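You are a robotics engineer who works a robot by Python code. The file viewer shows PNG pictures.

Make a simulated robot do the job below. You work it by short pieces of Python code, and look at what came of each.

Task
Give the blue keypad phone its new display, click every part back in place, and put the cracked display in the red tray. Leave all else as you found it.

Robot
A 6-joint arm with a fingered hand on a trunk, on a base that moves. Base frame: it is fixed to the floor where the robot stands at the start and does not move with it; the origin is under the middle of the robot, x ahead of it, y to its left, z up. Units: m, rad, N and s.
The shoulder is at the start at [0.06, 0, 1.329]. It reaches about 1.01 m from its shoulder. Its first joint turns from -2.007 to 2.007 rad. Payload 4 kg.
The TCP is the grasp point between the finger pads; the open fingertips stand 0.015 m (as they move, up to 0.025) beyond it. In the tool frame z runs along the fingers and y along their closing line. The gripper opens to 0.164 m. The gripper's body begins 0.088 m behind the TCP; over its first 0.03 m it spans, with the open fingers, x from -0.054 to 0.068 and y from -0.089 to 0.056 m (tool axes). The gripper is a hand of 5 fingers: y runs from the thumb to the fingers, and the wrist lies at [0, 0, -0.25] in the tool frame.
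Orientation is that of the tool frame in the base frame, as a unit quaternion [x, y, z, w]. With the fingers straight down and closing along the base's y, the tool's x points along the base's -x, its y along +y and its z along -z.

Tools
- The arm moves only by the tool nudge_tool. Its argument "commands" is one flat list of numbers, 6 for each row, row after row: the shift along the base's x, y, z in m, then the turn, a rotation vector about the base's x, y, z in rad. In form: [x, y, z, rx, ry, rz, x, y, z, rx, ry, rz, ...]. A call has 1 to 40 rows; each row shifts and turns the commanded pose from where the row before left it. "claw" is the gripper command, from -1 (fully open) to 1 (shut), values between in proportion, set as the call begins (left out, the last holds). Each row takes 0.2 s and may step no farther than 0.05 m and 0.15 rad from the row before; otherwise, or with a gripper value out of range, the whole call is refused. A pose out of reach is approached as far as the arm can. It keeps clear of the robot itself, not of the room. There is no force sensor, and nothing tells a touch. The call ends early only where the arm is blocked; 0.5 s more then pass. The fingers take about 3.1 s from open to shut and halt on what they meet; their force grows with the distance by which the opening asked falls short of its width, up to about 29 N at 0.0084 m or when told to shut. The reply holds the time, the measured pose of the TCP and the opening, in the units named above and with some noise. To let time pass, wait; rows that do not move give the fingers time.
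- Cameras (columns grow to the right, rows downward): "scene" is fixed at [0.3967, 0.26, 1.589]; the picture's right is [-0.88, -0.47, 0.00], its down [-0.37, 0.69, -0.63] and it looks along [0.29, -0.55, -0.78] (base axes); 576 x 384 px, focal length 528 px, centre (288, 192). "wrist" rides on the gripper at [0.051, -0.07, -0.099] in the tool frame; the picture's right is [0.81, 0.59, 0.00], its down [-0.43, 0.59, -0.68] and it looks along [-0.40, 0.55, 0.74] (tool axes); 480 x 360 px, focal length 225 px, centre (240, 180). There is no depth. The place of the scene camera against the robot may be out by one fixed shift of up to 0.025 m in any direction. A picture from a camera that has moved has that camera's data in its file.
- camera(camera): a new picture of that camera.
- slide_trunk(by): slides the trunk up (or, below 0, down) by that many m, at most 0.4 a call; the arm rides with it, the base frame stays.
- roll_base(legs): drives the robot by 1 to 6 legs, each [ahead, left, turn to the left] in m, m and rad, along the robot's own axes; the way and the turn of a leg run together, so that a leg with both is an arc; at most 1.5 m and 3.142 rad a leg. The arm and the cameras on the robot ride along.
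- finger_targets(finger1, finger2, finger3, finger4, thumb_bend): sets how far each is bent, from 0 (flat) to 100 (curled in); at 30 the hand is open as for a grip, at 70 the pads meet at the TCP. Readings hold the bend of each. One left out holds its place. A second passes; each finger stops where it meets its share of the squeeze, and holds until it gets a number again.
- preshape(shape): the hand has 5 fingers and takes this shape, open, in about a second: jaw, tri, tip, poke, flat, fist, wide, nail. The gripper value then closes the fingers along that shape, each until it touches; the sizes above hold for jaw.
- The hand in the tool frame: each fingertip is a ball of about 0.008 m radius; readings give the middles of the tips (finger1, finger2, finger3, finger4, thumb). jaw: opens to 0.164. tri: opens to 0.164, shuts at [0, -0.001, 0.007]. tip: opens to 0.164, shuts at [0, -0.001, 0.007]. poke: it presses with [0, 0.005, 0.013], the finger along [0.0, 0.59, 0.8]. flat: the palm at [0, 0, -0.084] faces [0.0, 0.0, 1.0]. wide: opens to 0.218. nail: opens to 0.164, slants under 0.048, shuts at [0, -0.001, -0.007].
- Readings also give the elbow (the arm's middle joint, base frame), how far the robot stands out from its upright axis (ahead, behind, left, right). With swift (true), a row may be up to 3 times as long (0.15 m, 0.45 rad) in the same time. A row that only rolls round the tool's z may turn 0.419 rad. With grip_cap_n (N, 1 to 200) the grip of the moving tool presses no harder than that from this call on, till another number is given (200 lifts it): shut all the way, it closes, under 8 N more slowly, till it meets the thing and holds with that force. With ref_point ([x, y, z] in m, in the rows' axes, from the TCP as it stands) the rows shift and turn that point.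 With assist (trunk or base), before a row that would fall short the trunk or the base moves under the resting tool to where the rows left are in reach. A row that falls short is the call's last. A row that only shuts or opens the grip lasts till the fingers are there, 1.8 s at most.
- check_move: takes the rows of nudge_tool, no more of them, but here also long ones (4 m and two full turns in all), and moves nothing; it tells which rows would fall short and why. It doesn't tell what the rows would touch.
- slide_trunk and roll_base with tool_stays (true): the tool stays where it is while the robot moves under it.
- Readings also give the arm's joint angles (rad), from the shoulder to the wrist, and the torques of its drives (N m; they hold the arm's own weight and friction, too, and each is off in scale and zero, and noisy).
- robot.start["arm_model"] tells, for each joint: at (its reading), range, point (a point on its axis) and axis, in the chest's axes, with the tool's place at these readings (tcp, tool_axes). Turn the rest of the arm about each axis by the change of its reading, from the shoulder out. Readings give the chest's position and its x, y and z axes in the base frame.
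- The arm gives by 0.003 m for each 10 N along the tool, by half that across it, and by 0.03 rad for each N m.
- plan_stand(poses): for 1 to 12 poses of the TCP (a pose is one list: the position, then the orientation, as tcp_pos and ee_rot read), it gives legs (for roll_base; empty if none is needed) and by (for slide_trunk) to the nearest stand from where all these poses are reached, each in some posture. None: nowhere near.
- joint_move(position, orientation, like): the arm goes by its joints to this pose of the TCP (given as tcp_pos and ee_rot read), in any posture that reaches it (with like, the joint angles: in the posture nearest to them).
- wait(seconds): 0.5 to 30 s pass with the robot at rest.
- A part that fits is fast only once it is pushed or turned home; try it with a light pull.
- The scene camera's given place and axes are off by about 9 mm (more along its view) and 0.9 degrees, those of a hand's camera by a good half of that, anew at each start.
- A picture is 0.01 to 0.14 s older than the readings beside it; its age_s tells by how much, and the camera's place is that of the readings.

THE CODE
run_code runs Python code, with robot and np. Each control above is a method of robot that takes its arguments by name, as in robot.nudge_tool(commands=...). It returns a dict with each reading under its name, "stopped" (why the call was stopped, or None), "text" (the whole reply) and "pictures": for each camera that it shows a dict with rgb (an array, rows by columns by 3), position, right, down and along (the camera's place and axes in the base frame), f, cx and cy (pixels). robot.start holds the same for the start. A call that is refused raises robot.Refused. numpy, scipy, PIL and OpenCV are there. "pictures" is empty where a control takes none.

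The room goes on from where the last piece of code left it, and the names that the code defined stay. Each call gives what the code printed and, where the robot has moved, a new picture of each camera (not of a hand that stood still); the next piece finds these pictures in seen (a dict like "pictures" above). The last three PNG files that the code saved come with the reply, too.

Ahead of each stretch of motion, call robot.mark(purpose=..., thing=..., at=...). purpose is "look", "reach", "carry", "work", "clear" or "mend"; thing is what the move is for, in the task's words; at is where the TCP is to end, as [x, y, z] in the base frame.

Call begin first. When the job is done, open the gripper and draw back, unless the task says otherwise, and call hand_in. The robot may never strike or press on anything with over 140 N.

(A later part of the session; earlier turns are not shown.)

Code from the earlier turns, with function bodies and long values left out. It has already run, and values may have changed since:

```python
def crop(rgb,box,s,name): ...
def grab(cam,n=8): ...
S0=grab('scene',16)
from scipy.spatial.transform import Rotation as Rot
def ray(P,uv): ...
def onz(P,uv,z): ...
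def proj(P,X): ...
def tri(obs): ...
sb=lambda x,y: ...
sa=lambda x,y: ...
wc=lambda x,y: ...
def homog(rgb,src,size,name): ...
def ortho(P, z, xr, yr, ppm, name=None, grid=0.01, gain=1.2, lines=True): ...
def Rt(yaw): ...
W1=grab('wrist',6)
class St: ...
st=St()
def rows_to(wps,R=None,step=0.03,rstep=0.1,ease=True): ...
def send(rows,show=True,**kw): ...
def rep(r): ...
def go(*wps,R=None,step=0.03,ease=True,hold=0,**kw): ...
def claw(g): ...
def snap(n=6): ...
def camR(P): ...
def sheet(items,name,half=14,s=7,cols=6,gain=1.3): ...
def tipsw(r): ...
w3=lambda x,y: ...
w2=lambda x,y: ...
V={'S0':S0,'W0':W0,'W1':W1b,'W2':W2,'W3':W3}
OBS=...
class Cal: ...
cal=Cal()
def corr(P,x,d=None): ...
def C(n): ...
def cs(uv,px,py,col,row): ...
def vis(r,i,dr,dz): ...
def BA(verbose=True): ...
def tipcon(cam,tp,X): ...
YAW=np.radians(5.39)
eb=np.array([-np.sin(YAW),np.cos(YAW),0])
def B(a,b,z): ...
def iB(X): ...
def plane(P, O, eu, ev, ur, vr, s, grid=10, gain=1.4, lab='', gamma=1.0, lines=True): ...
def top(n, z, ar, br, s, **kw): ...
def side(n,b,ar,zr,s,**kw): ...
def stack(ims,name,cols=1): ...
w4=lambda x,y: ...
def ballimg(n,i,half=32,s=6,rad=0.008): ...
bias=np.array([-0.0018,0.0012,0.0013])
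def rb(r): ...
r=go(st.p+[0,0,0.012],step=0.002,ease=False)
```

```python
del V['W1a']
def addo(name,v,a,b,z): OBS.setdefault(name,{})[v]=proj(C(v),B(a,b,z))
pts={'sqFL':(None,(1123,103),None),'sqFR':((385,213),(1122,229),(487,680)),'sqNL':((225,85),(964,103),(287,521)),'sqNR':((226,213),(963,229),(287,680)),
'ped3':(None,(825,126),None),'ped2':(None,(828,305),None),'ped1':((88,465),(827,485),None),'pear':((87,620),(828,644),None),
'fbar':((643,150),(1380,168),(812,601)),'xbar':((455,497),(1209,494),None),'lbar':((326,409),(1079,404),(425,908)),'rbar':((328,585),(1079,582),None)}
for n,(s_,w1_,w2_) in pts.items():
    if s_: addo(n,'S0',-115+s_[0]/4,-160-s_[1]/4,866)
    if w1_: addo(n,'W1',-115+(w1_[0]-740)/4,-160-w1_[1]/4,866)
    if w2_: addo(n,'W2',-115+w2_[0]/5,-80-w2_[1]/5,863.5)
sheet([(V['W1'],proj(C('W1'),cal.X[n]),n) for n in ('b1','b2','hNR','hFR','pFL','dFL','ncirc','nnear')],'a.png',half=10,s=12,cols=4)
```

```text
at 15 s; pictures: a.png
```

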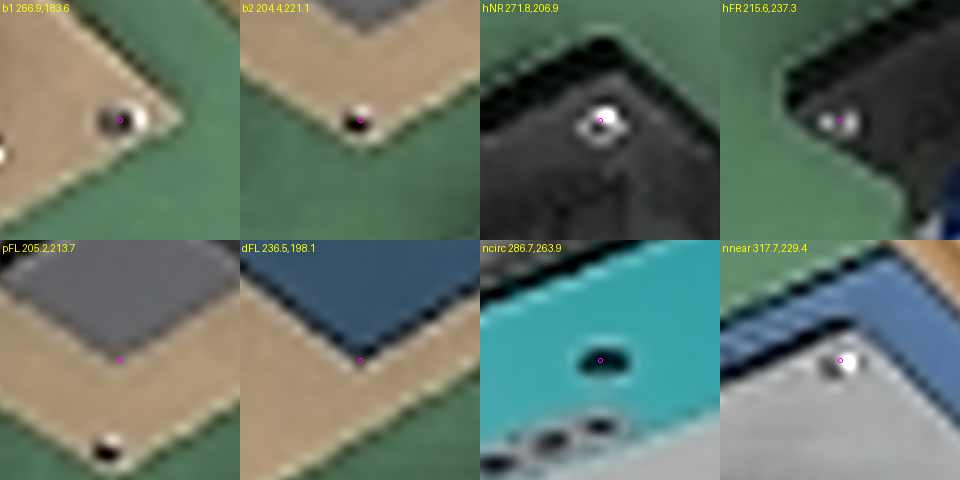

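```python
for n,dd in dict(b1=(3,0),b2=(2,1),hNR=(2,3),hFR=(-1,2),pFL=(-1,3),dFL=(1,4),ncirc=(3,2),nnear=(2,3)).items():
    OBS[n]['W1']=proj(C('W1'),cal.X[n])+np.array(dd)/12
so=BA(False)
for n in cal.X: print(n,np.round(iB(cal.X[n]),1),{v:np.round(proj(C(v),cal.X[n])-uv,1).tolist() for v,uv in OBS[n].items()})
stack([top('W1',868.5,(-70,70),(-320,-250),8,gain=1.6),top('W2',868.5,(-70,70),(-300,-250),8,gain=1.6)],'a.png')
stack([top('W7',904.5,(-70,70),(-32,32),8,gain=1.8),top('W6',892.5,(-70,70),(-32,32),8,gain=1.8)],'b.png')
```

```text
w [-0.0025  0.0041  0.0063  0.0062  0.0025  0.0015] +- [0.0007 0.0009 0.001  0.0019 0.0025 0.0038] 
s [-0.0213  0.0088  0.0048  0.0136  0.0056  0.0027] +- [0.0039 0.0042 0.0018 0.0055 0.005  0.0017] 
tp [ 0.0017 -0.0021] [0.0004 0.001 ] cost 36.44036052906174 290
hNR [-79.4 -33.  860.2] {'W3': [0.0, 0.1], 'W2': [-0.1, 0.0], 'S0': [0.3, 0.0], 'W0': [0.0, 0.0], 'W1': [-0.1, -0.0]}
hNL [-79.4  32.9 860.6] {'W3': [0.1, -0.0], 'W2': [0.1, 0.0], 'S0': [0.2, -0.0], 'W4': [-0.1, 0.1]}
hFR [ 79.1 -33.3 861. ] {'W3': [-0.3, -0.2], 'W2': [-0.1, 0.1], 'S0': [0.5, 0.2], 'W4': [0.0, 0.3], 'W1': [0.0, 0.0]}
b1 [-108.1  -87.2  855.8] {'W3': [0.2, -0.0], 'W2': [-0.4, 0.3], 'S0': [0.2, 0.1], 'W0': [-0.1, -0.4], 'W1': [-0.2, 0.2]}
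b2 [ 59.2 -87.3 855.7] {'W3': [-0.2, 0.1], 'W2': [-0.1, 0.0], 'S0': [0.5, 0.4], 'W0': [0.3, -0.2], 'W1': [-0.2, 0.1]}
red [-10.1 -14.1 893.7] {'W3': [-0.1, 0.3], 'W2': [0.1, 0.0], 'S0': [-0.2, 0.2], 'W0': [0.0, 0.1], 'W4': [0.0, -0.4]}
blk [-10.4  -0.2 893.6] {'W3': [0.0, 0.0], 'W2': [0.4, -0.2], 'S0': [0.0, -0.0], 'W4': [-0.1, 0.1]}
grn [-10.2  13.4 893.4] {'W3': [-0.1, 0.1], 'W2': [-0.2, -0.1], 'S0': [-0.2, -0.2], 'W0': [0.2, -0.0], 'W4': [0.3, -0.0]}
crack [ 28.7  -3.4 887.6] {'W3': [0.1, -0.1], 'W2': [0.1, 0.1], 'S0': [0.0, 0.1], 'W4': [-0.2, 0.0]}
ncirc [ 21.  172.6 866.7] {'W3': [0.0, -0.1], 'W2': [-0.1, 0.0], 'W4': [0.0, 0.1], 'W1': [-0.1, -0.0]}
nfar [166.6 105.3 853.6] {'W3': [-0.1, -0.4], 'W2': [0.7, 0.5], 'S0': [-0.4, -0.7], 'W4': [0.2, -0.2]}
nnear [-108.6  105.2  854.6] {'W3': [-0.0, -0.1], 'W0': [0.2, 0.3], 'W1': [-0.1, -0.0]}
pFL [  31.7 -109.3  863.7] {'W3': [0.0, 0.2], 'W2': [-0.2, 0.1], 'S0': [0.2, -0.2], 'W0': [0.4, -0.6], 'W1': [0.0, -0.0]}
ped3 [ -91.5 -190.3  861.8] {'W2': [0.2, -0.0], 'S0': [-0.1, 0.2], 'W0': [-0.2, 0.2], 'W1': [-0.4, -0.1]}
ped2 [ -91.7 -235.6  861.9] {'W2': [0.1, 0.0], 'S0': [-0.0, 0.2], 'W0': [-0.5, 0.5], 'W1': [0.0, -0.4]}
sqFL [ -18.4 -184.9  863.6] {'W2': [-0.1, 0.2], 'S0': [0.1, -0.1], 'W0': [0.1, -0.3], 'W1': [0.2, -0.1]}
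dFL [ -49.2 -104.6  867.7] {'W2': [0.1, 0.0], 'S0': [0.1, 0.2], 'W0': [-0.4, 0.1], 'W1': [-0.1, -0.1]}
sqFR [ -17.4 -216.2  862.8] {'S0': [0.1, 0.1], 'W1': [0.0, 0.1], 'W2': [-0.1, -0.0]}
sqNL [ -57.4 -184.2  862.7] {'S0': [-0.0, -0.0], 'W1': [0.2, 0.0], 'W2': [-0.1, -0.0]}
sqNR [ -57.5 -216.2  862.8] {'S0': [0.1, 0.1], 'W1': [0.0, 0.1], 'W2': [-0.1, -0.0]}
ped1 [ -91.5 -280.7  861.9] {'S0': [-0.0, -0.0], 'W1': [0.0, -0.0]}
pear [ -91.1 -320.9  861.2] {'S0': [-0.2, -0.2], 'W1': [0.2, -0.1]}
fbar [  47.8 -200.5  862.7] {'S0': [-0.1, 0.0], 'W1': [0.2, 0.2], 'W2': [-0.1, -0.1]}
xbar [  -0.8 -284.1  868.2] {'S0': [-0.1, -0.2], 'W1': [0.2, -0.1]}
lbar [ -32.  -261.6  867.8] {'S0': [-0.8, -0.1], 'W1': [-0.0, 0.2], 'W2': [0.2, -0.2]}
rbar [ -32.7 -305.9  868.1] {'S0': [-0.0, -0.1], 'W1': [0.0, -0.0]}
at 15 s; pictures: a.png, b.png
```

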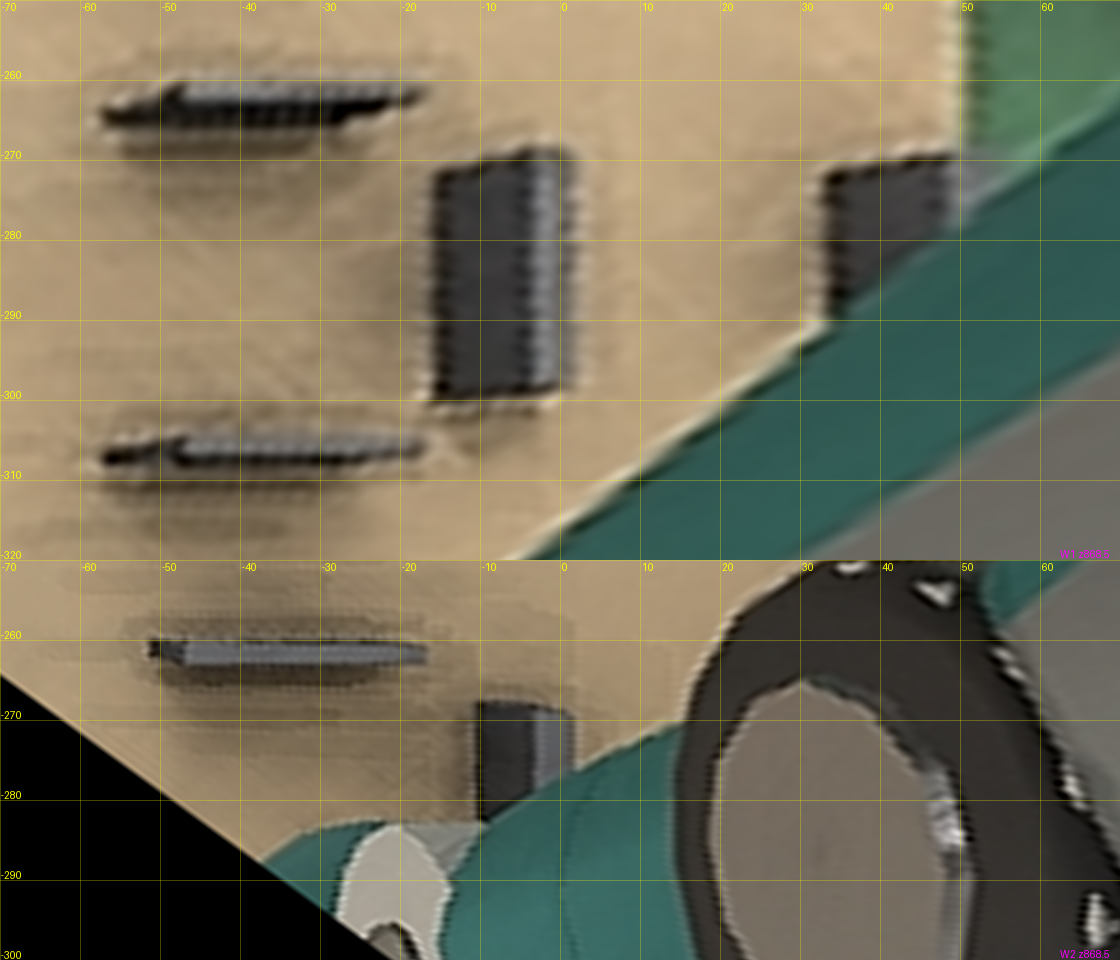

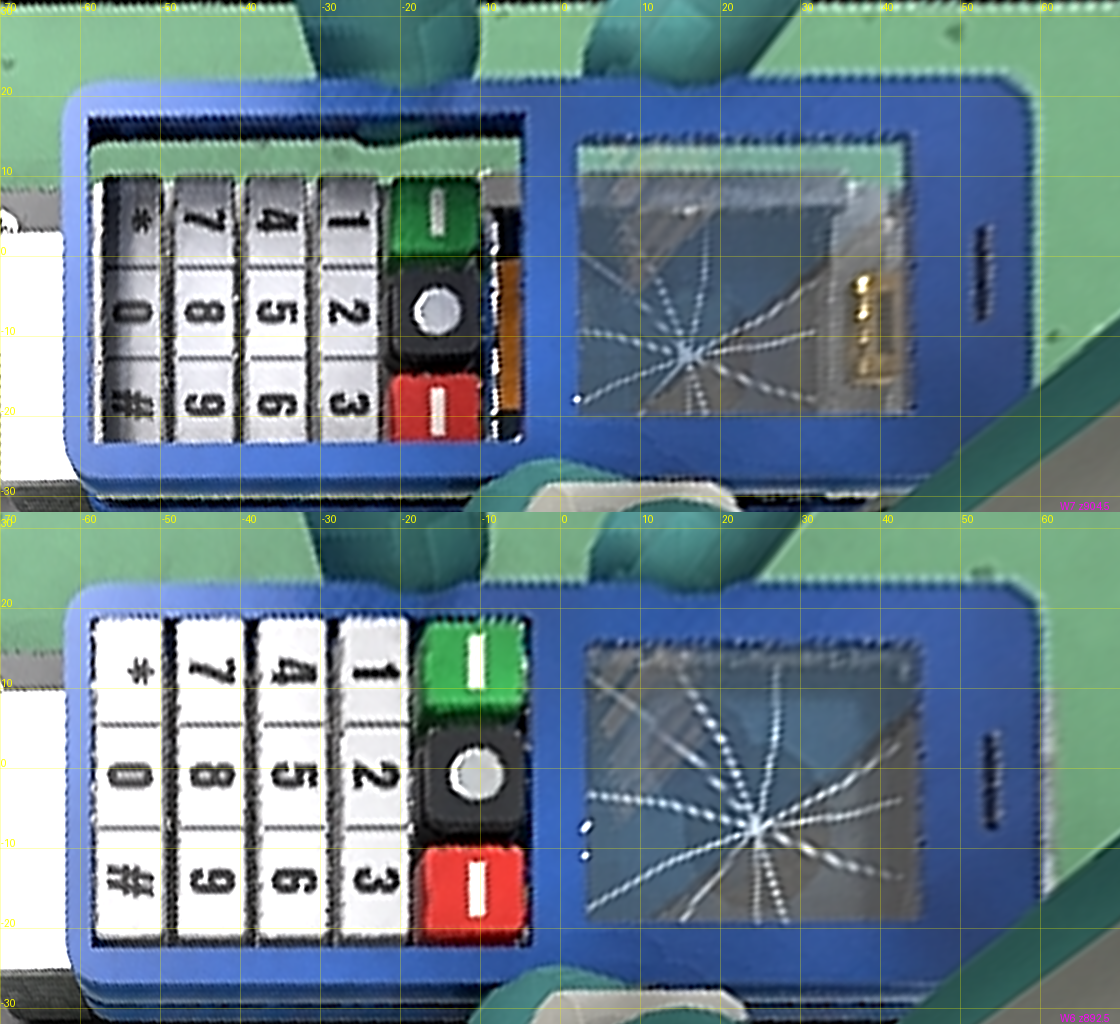

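```python
tgt=B(-1.4+1.0,-283.8+6.1,884.5)
robot.mark(purpose='carry',thing='front cover to its rest',at=B(-0.4,-277.7,873).tolist())
def arc(p0,p1,h0,h1,n=24):
    # cubic Bezier: leaves p0 upward, arrives at p1 from above
    c0=p0+[0,0,h0]; c1=p1+[0,0,h1]; t=np.linspace(0,1,n+1)[1:,None]
    return list((1-t)**3*p0+3*(1-t)**2*t*c0+3*(1-t)*t**2*c1+t**3*p1)
r=go(*arc(st.p,tgt-np.array([-0.001,-0.0005,0.0007]),0.045,0.06),step=0.035); rb(r); print(r['bend'])
V['W8']=snap(); V['S8']=grab('scene',6)
crop(V['W8']['rgb'],(100,20,400,300),3.8,'a.png')
zc=r['tcp_pos'][2]*1e3-2.2
stack([top('W8',zc,(-70,70),(-318,-250),8,gain=1.8),top('W8',868.2,(-70,70),(-318,-250),8,gain=1.8)],'b.png')
stack([top('S8',888,(-80,80),(-35,35),7)],'c.png')
```

```text
cmd [ 0.7032 -0.2779  0.8838] tcp [0.701, -0.2781, 0.8845] d(mm) [-2.2 -0.2  0.7] rot err [-0.002  0.    -0.003] gap 0.0519 stopped None
   tips [[0.0895, -0.0292, 0.0051], [0.0162, 0.023, 0.0057], [-0.016, 0.0236, 0.0061], [-0.0891, -0.0291, 0.0051], [0.0008, -0.0364, 0.0066]] tq [-0.49, -26.22, 0.49, -7.28, -0.18, 0.08, 0.18] trunk [-0.857, 0.133]
   bench tcp [  -1.6 -277.3  884.5] rot [ 0.0021 -0.0019 -0.002 ] tips [[-17.7, -254.2, 878.8], [14.5, -253.7, 878.5], [-2.4, -313.7, 877.8]]
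[28.0, 60.0, 60.0, 28.0, 55.0]
at 18 s; pictures: scene, wrist, a.png, b.png, c.png
```

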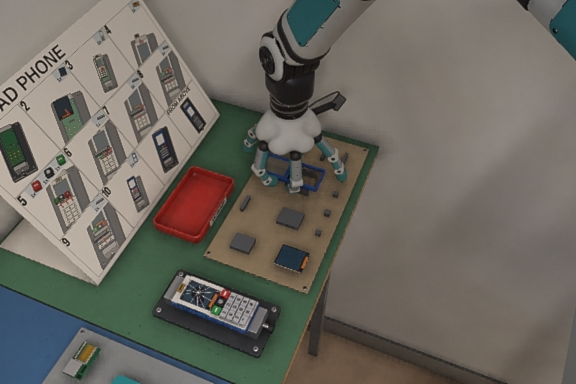

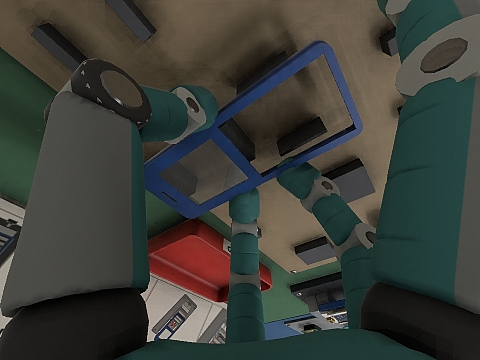

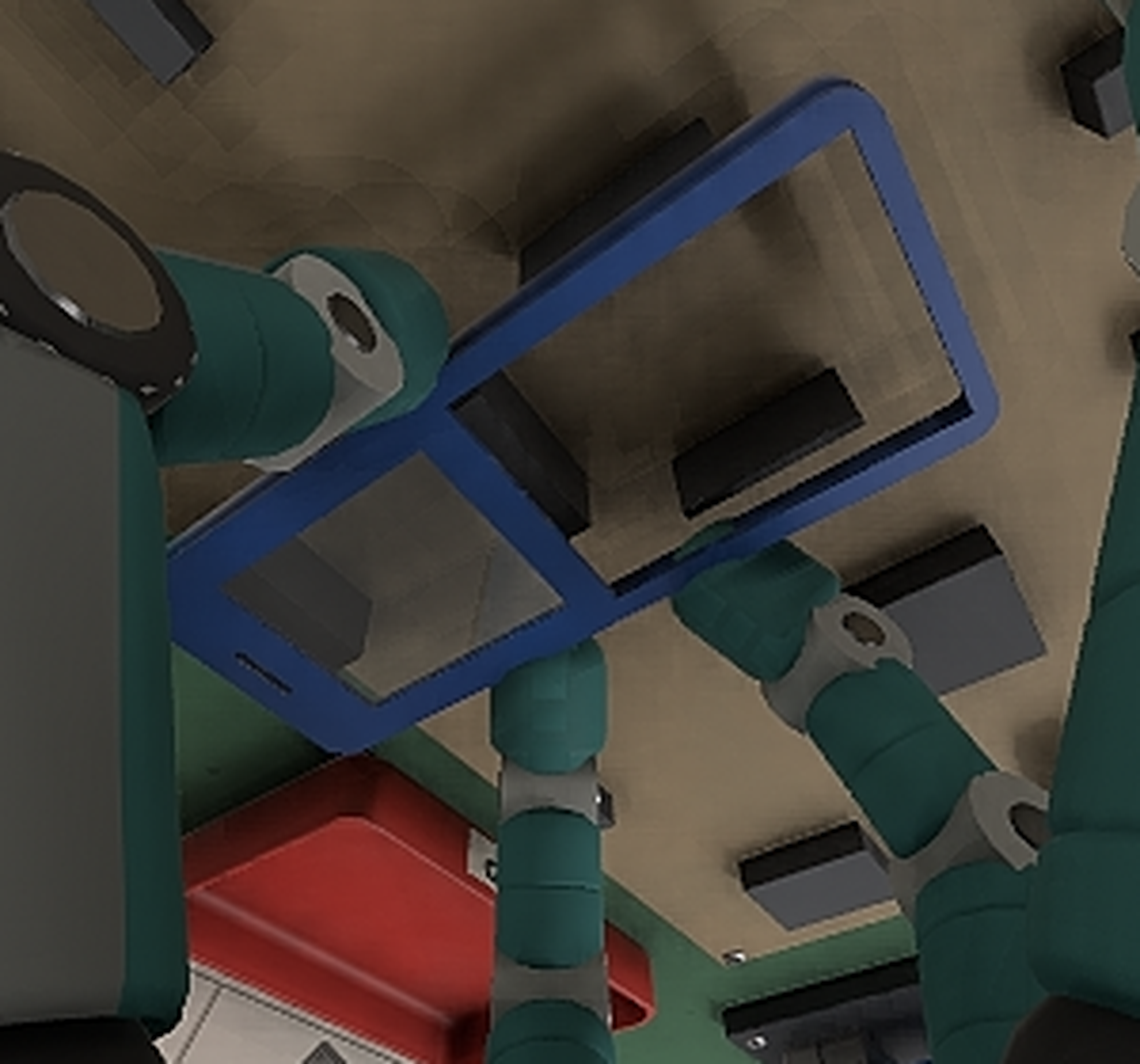

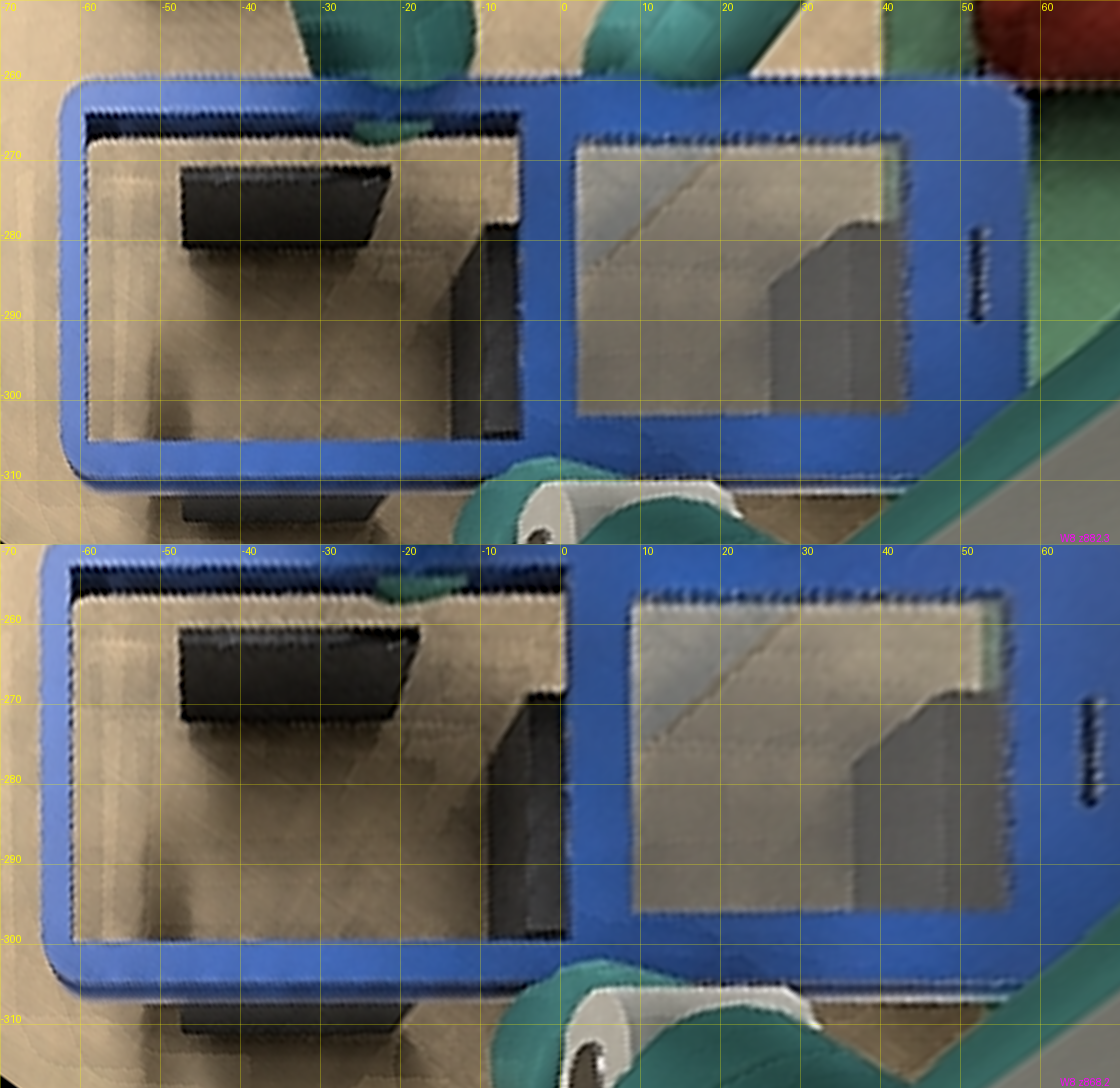

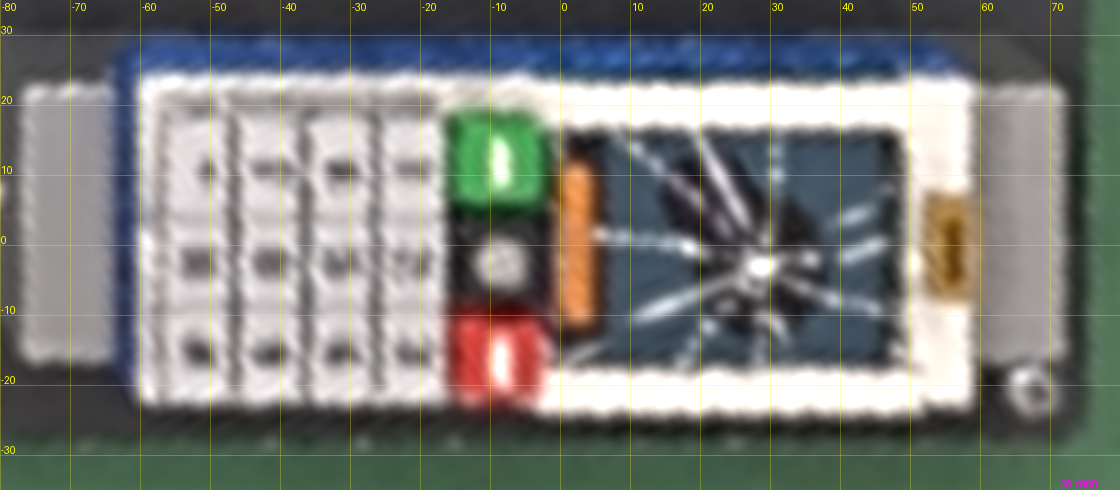

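```python
r=go(st.p+0.0005*eb-[0,0,0.003],st.p+0.0005*eb-[0,0,0.0085],step=0.002,ease=False); rb(r)
V['W9']=snap()
zc=r['tcp_pos'][2]*1e3-2.5
stack([top('W9',zc,(-70,70),(-318,-250),8,gain=1.8),top('W9',868.2,(-70,70),(-318,-250),8,gain=1.8)],'b.png')
d=np.abs(V['W9']['rgb']-V['W8']['rgb']).mean(2)
crop(np.clip(np.stack([V['W8']['rgb'][...,2],V['W9']['rgb'][...,2],V['W9']['rgb'][...,2]],-1)*2,0,255),(120,20,380,240),4,'a.png')
```

```text
cmd [ 0.7031 -0.2774  0.8753] tcp [0.7014, -0.2775, 0.8768] d(mm) [-1.7 -0.1  1.5] rot err [-0.002 -0.002 -0.003] gap 0.0512 stopped None
   tips [[0.0895, -0.0292, 0.0051], [0.0167, 0.0235, 0.0061], [-0.016, 0.0236, 0.0061], [-0.0891, -0.0291, 0.0051], [0.0008, -0.0364, 0.0066]] tq [-1.15, -26.27, -0.18, -6.21, 0.02, 0.26, 0.09] trunk [-0.857, 0.133]
   bench tcp [  -1.1 -276.7  876.8] rot [ 0.0022 -0.0039 -0.002 ] tips [[-17.7, -253.2, 870.7], [15.0, -253.1, 870.8], [-1.9, -313.1, 870.1]]
at 20 s; pictures: scene, wrist, b.png, a.png
```

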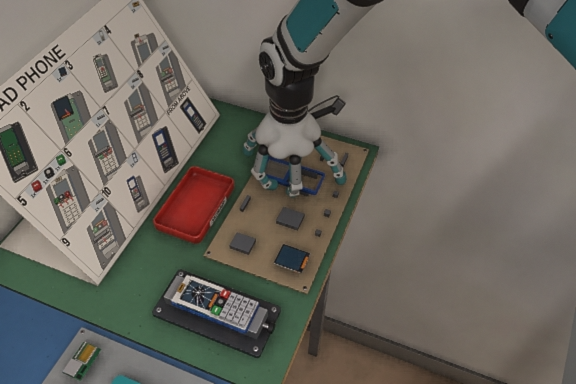

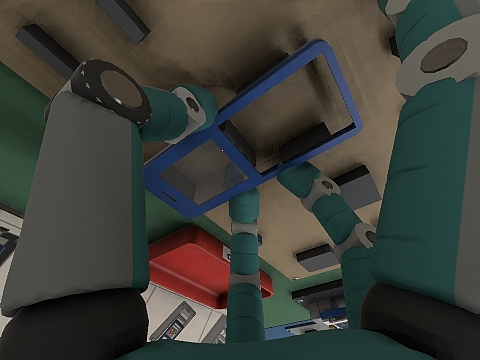

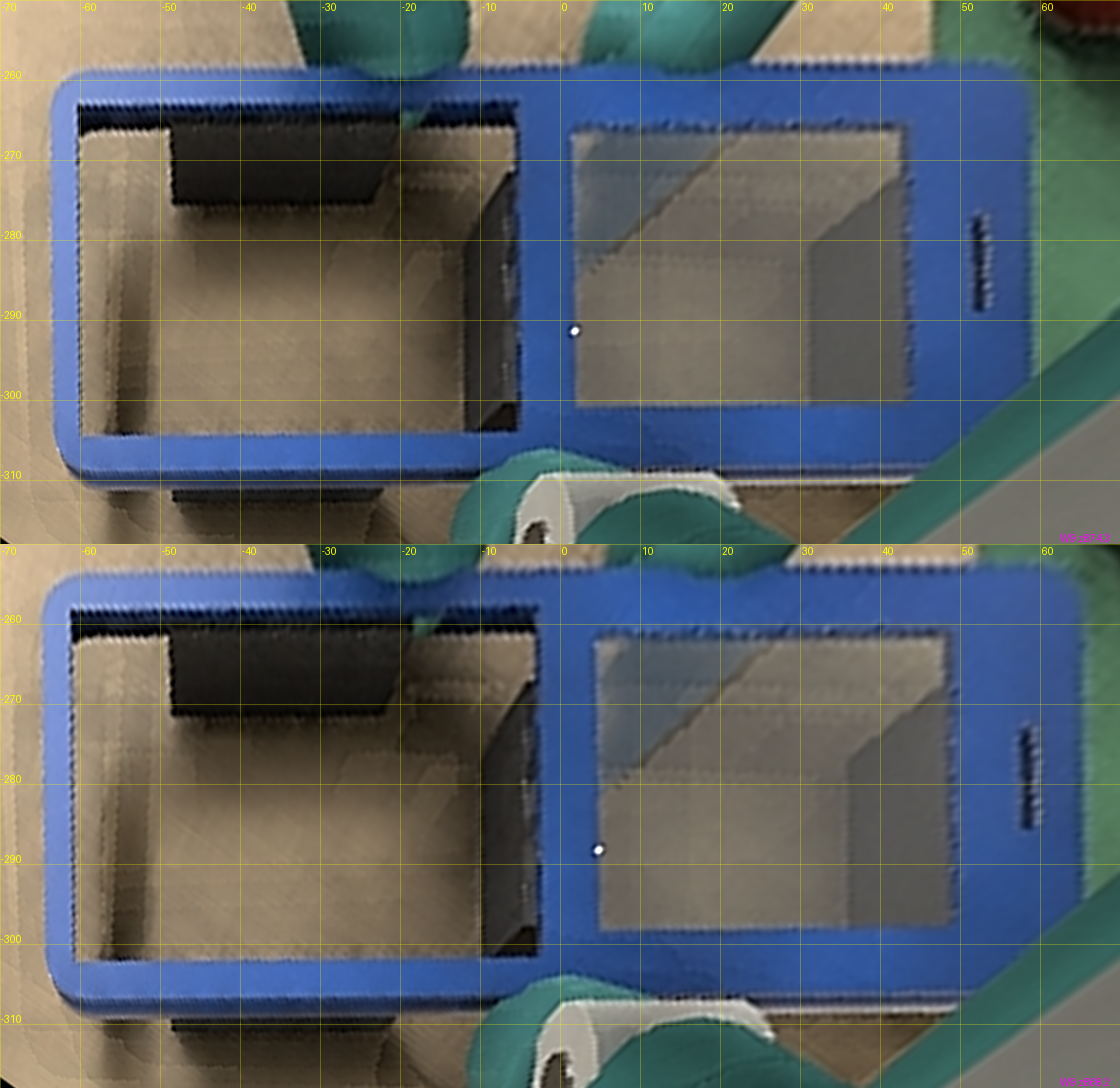

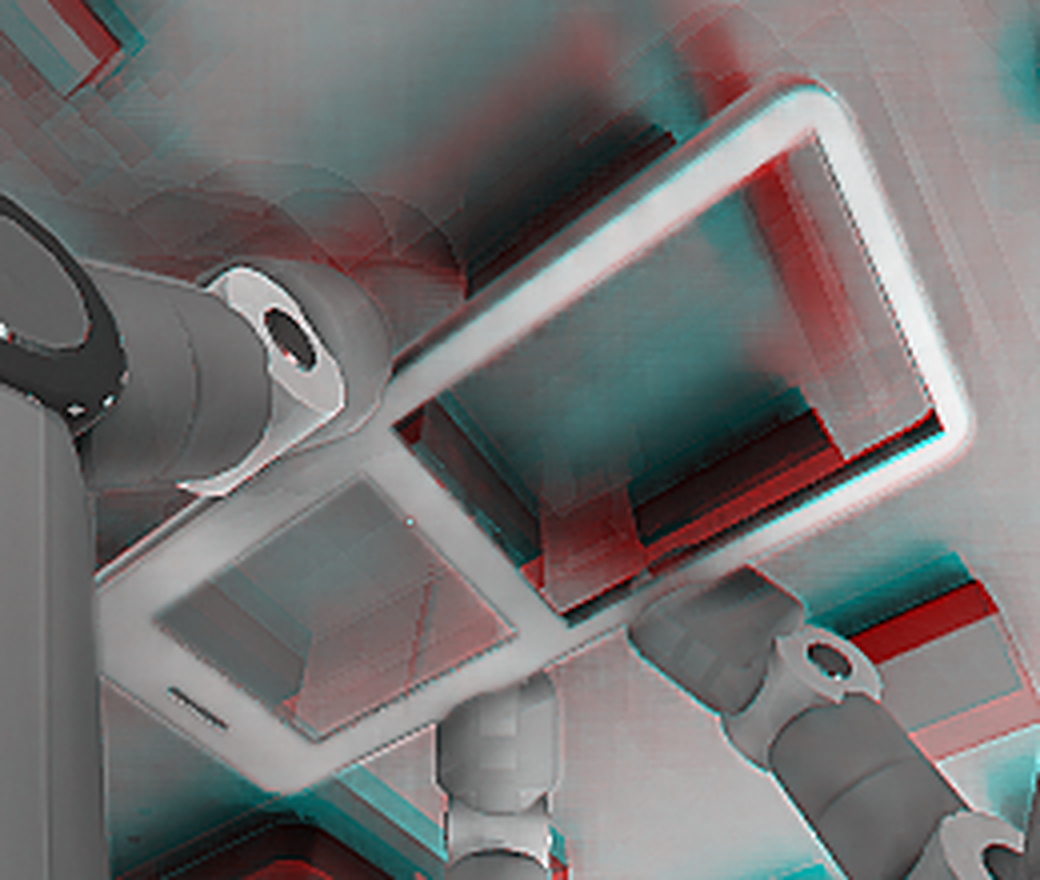

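```python
r=go(st.p-[0,0,0.004],step=0.002,ease=False); rb(r)
V['W10']=snap()
def cmpv(n1,n2,box,s,name,ch=2,g=2):
    crop(np.clip(np.stack([V[n1]['rgb'][...,ch],V[n2]['rgb'][...,ch],V[n2]['rgb'][...,ch]],-1)*g,0,255),box,s,name)
cmpv('W9','W10',(120,20,380,240),4,'a.png')
stack([top('W10',870,(-70,70),(-318,-250),8,gain=1.8)],'b.png')
```

```text
cmd [ 0.7031 -0.2774  0.8713] tcp [0.7016, -0.2771, 0.8741] d(mm) [-1.5  0.3  2.8] rot err [-0.004  0.    -0.001] gap 0.0512 stopped None
   tips [[0.0895, -0.0292, 0.0051], [0.0167, 0.0235, 0.0061], [-0.016, 0.0236, 0.0061], [-0.0891, -0.0291, 0.0051], [0.0008, -0.0364, 0.0066]] tq [0.09, -23.03, 0.15, -4.37, -0.02, -0.08, 0.17] trunk [-0.857, 0.133]
   bench tcp [  -0.9 -276.3  874.1] rot [ 0.0001 -0.002  -0.    ] tips [[-17.5, -252.8, 868.0], [15.2, -252.7, 868.0], [-1.7, -312.7, 867.5]]
at 21 s; pictures: scene, wrist, a.png, b.png
```

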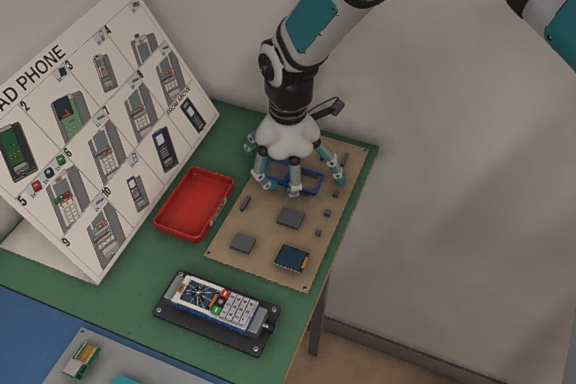

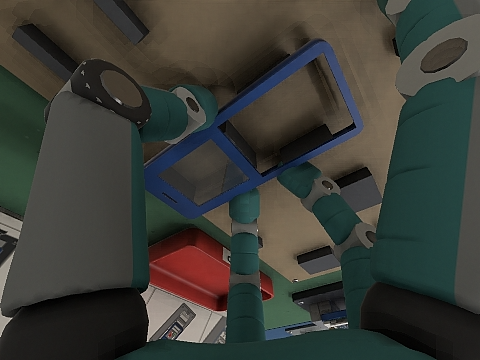

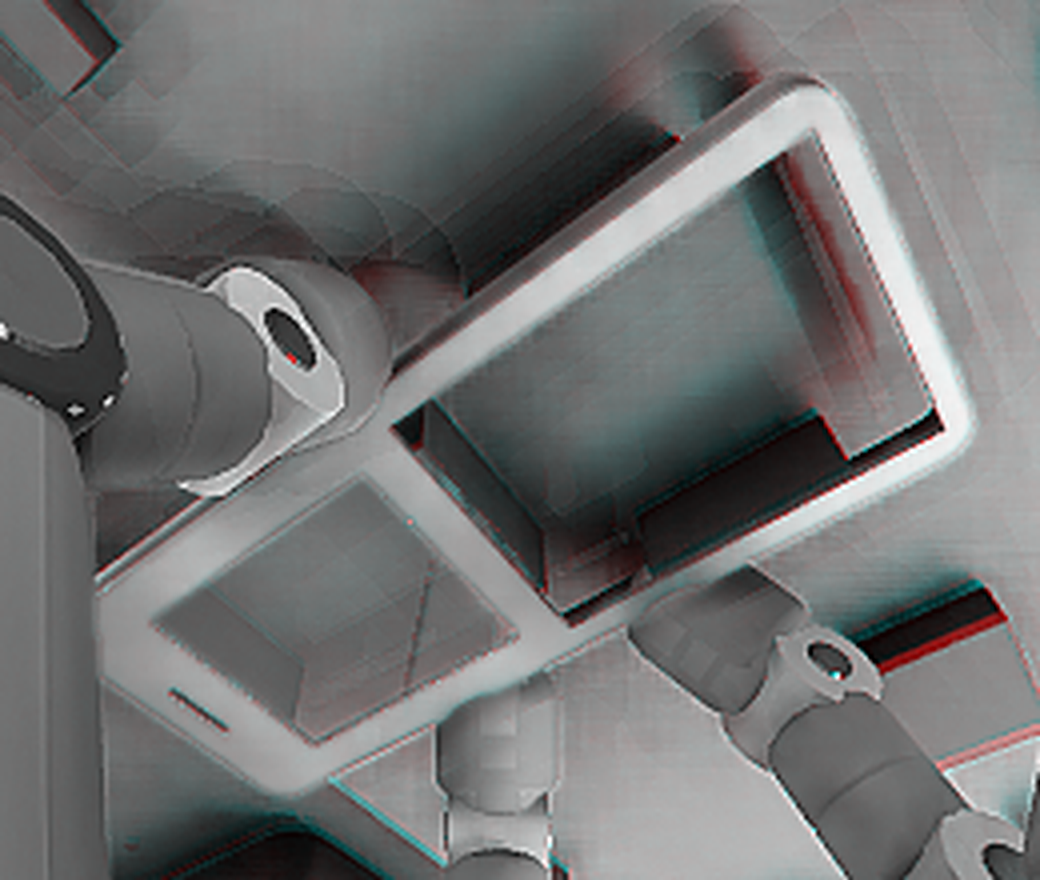

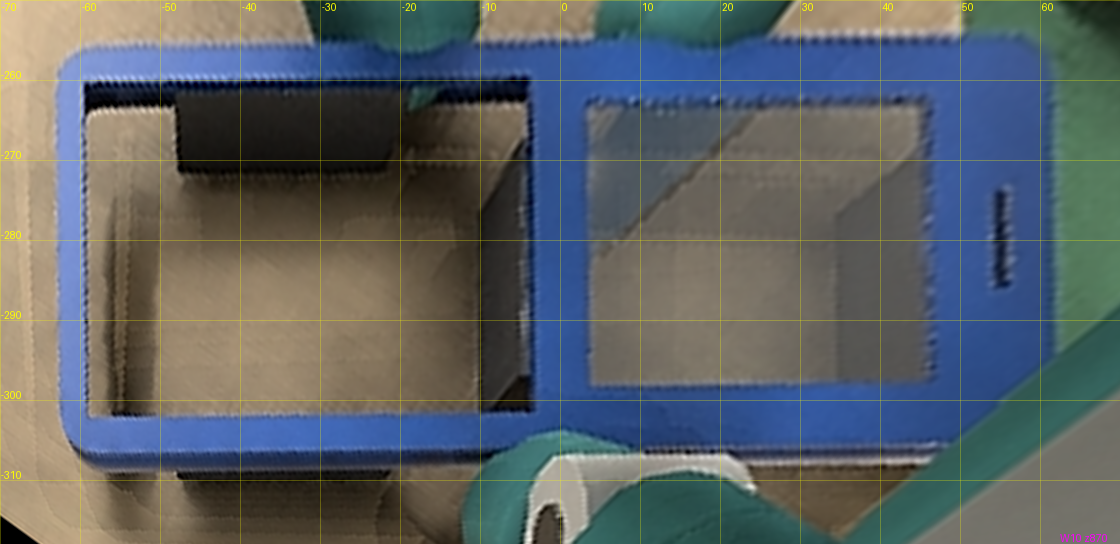

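```python
G_cover_rest=(st.p.copy(),st.R)
robot.mark(purpose='clear',thing='front cover',at=B(-1,-276,905).tolist())
r=send([[0,0,0.001,0,0,0]]+[[0]*6]*3,claw=claw(0.070)); rb(r)
V['W11']=snap()
cmpv('W10','W11',(120,20,380,240),4,'a.png')
```

```text
cmd [ 0.7031 -0.2774  0.8723] tcp [0.6993, -0.276, 0.8728] d(mm) [-3.8  1.4  0.5] rot err [ 0.     0.    -0.003] gap 0.0749 stopped None
   tips [[0.1038, -0.0336, -0.004], [0.0251, 0.0338, 0.0072], [-0.0246, 0.0345, 0.0073], [-0.1041, -0.0339, -0.0038], [0.0002, -0.0468, 0.006]] tq [0.2, -26.89, 0.33, -6.11, -0.03, 0.09, 0.04] trunk [-0.857, 0.133]
   bench tcp [  -3.  -275.   872.8] rot [ 0.0041 -0.0018 -0.002 ] tips [[-28.1, -241.2, 865.7], [21.6, -240.6, 865.7], [-3.3, -321.8, 866.6]]
at 22 s; pictures: scene, wrist, a.png
```

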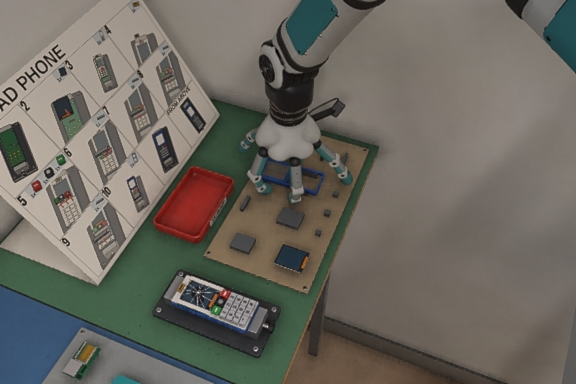

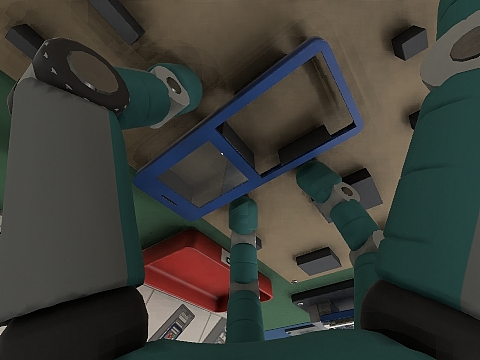

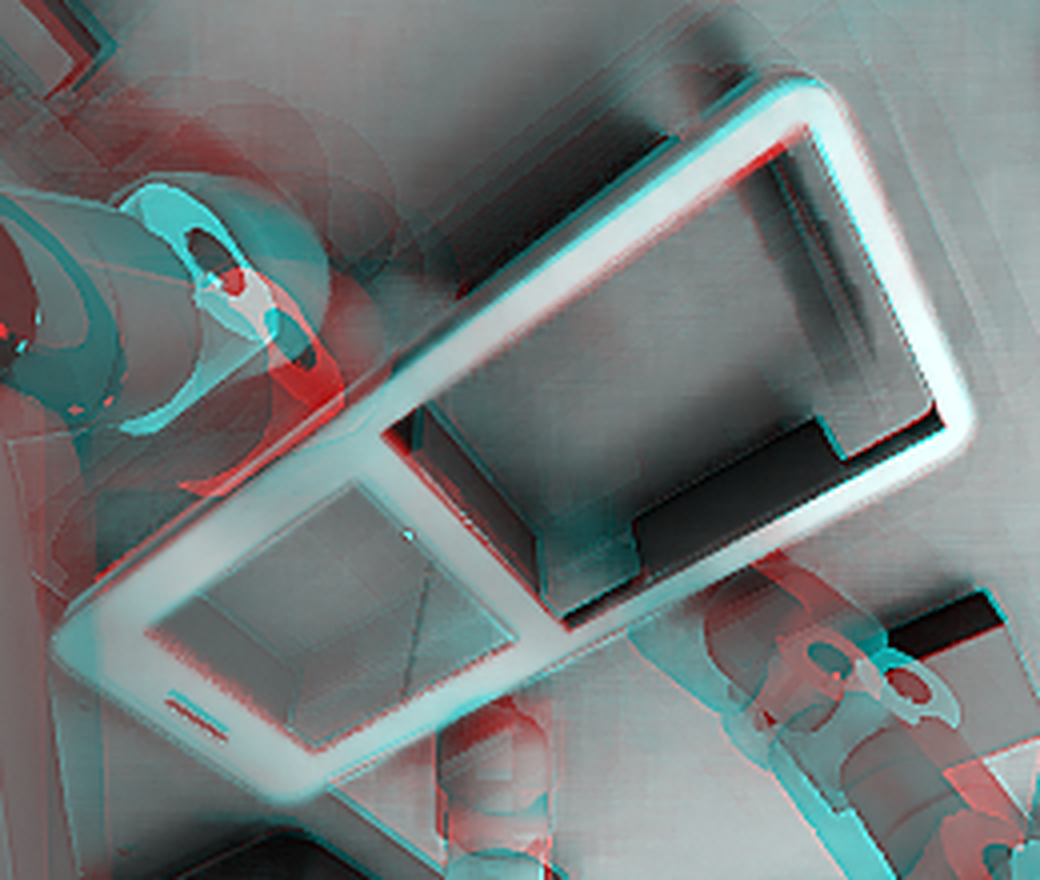

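```python
r=go(st.p+[0,0,0.018],step=0.012,ease=False,show=False) if False else None
robot.mark(purpose='reach',thing='white frame with the keys',at=B(-12,5,893).tolist())
p1=B(-10,-62,925)-bias
c0=st.p+[0,0,0.065]; c1=p1-0.08*eb+[0,0,0.004]; t=np.linspace(0,1,30)[1:,None]
r=go(*list((1-t)**3*st.p+3*(1-t)**2*t*c0+3*(1-t)*t**2*c1+t**3*p1),step=0.03); rb(r)
V['W12']=snap(); V['S12']=grab('scene',6)
crop(V['W12']['rgb'],(130,60,390,260),4.5,'a.png')
stack([top('W12',889,(-75,75),(-36,32),8,gain=1.3),side('W12',-23.5,(-75,75),(862,900),8,grid=5,gamma=0.7,lines=False)],'b.png')
```

```text
cmd [ 0.6742 -0.0658  0.9237] tcp [0.6718, -0.063, 0.9244] d(mm) [-2.4  2.8  0.7] rot err [ 0.002  0.    -0.001] gap 0.0697 stopped None
   tips [[0.1131, -0.0356, -0.0112], [0.0258, 0.0349, 0.0063], [-0.0248, 0.0346, 0.0066], [-0.1123, -0.0363, -0.0111], [0.0004, -0.0423, 0.0069]] tq [0.3, -22.77, 0.1, -5.56, 0.0, 0.13, 0.04] trunk [-0.857, 0.133]
   bench tcp [-10.4 -60.4 924.4] rot [ 0.0061 -0.0017 -0.    ] tips [[-36.2, -25.5, 918.2], [14.4, -25.8, 918.1], [-10.8, -102.6, 917.2]]
at 25 s; pictures: scene, wrist, a.png, b.png
```

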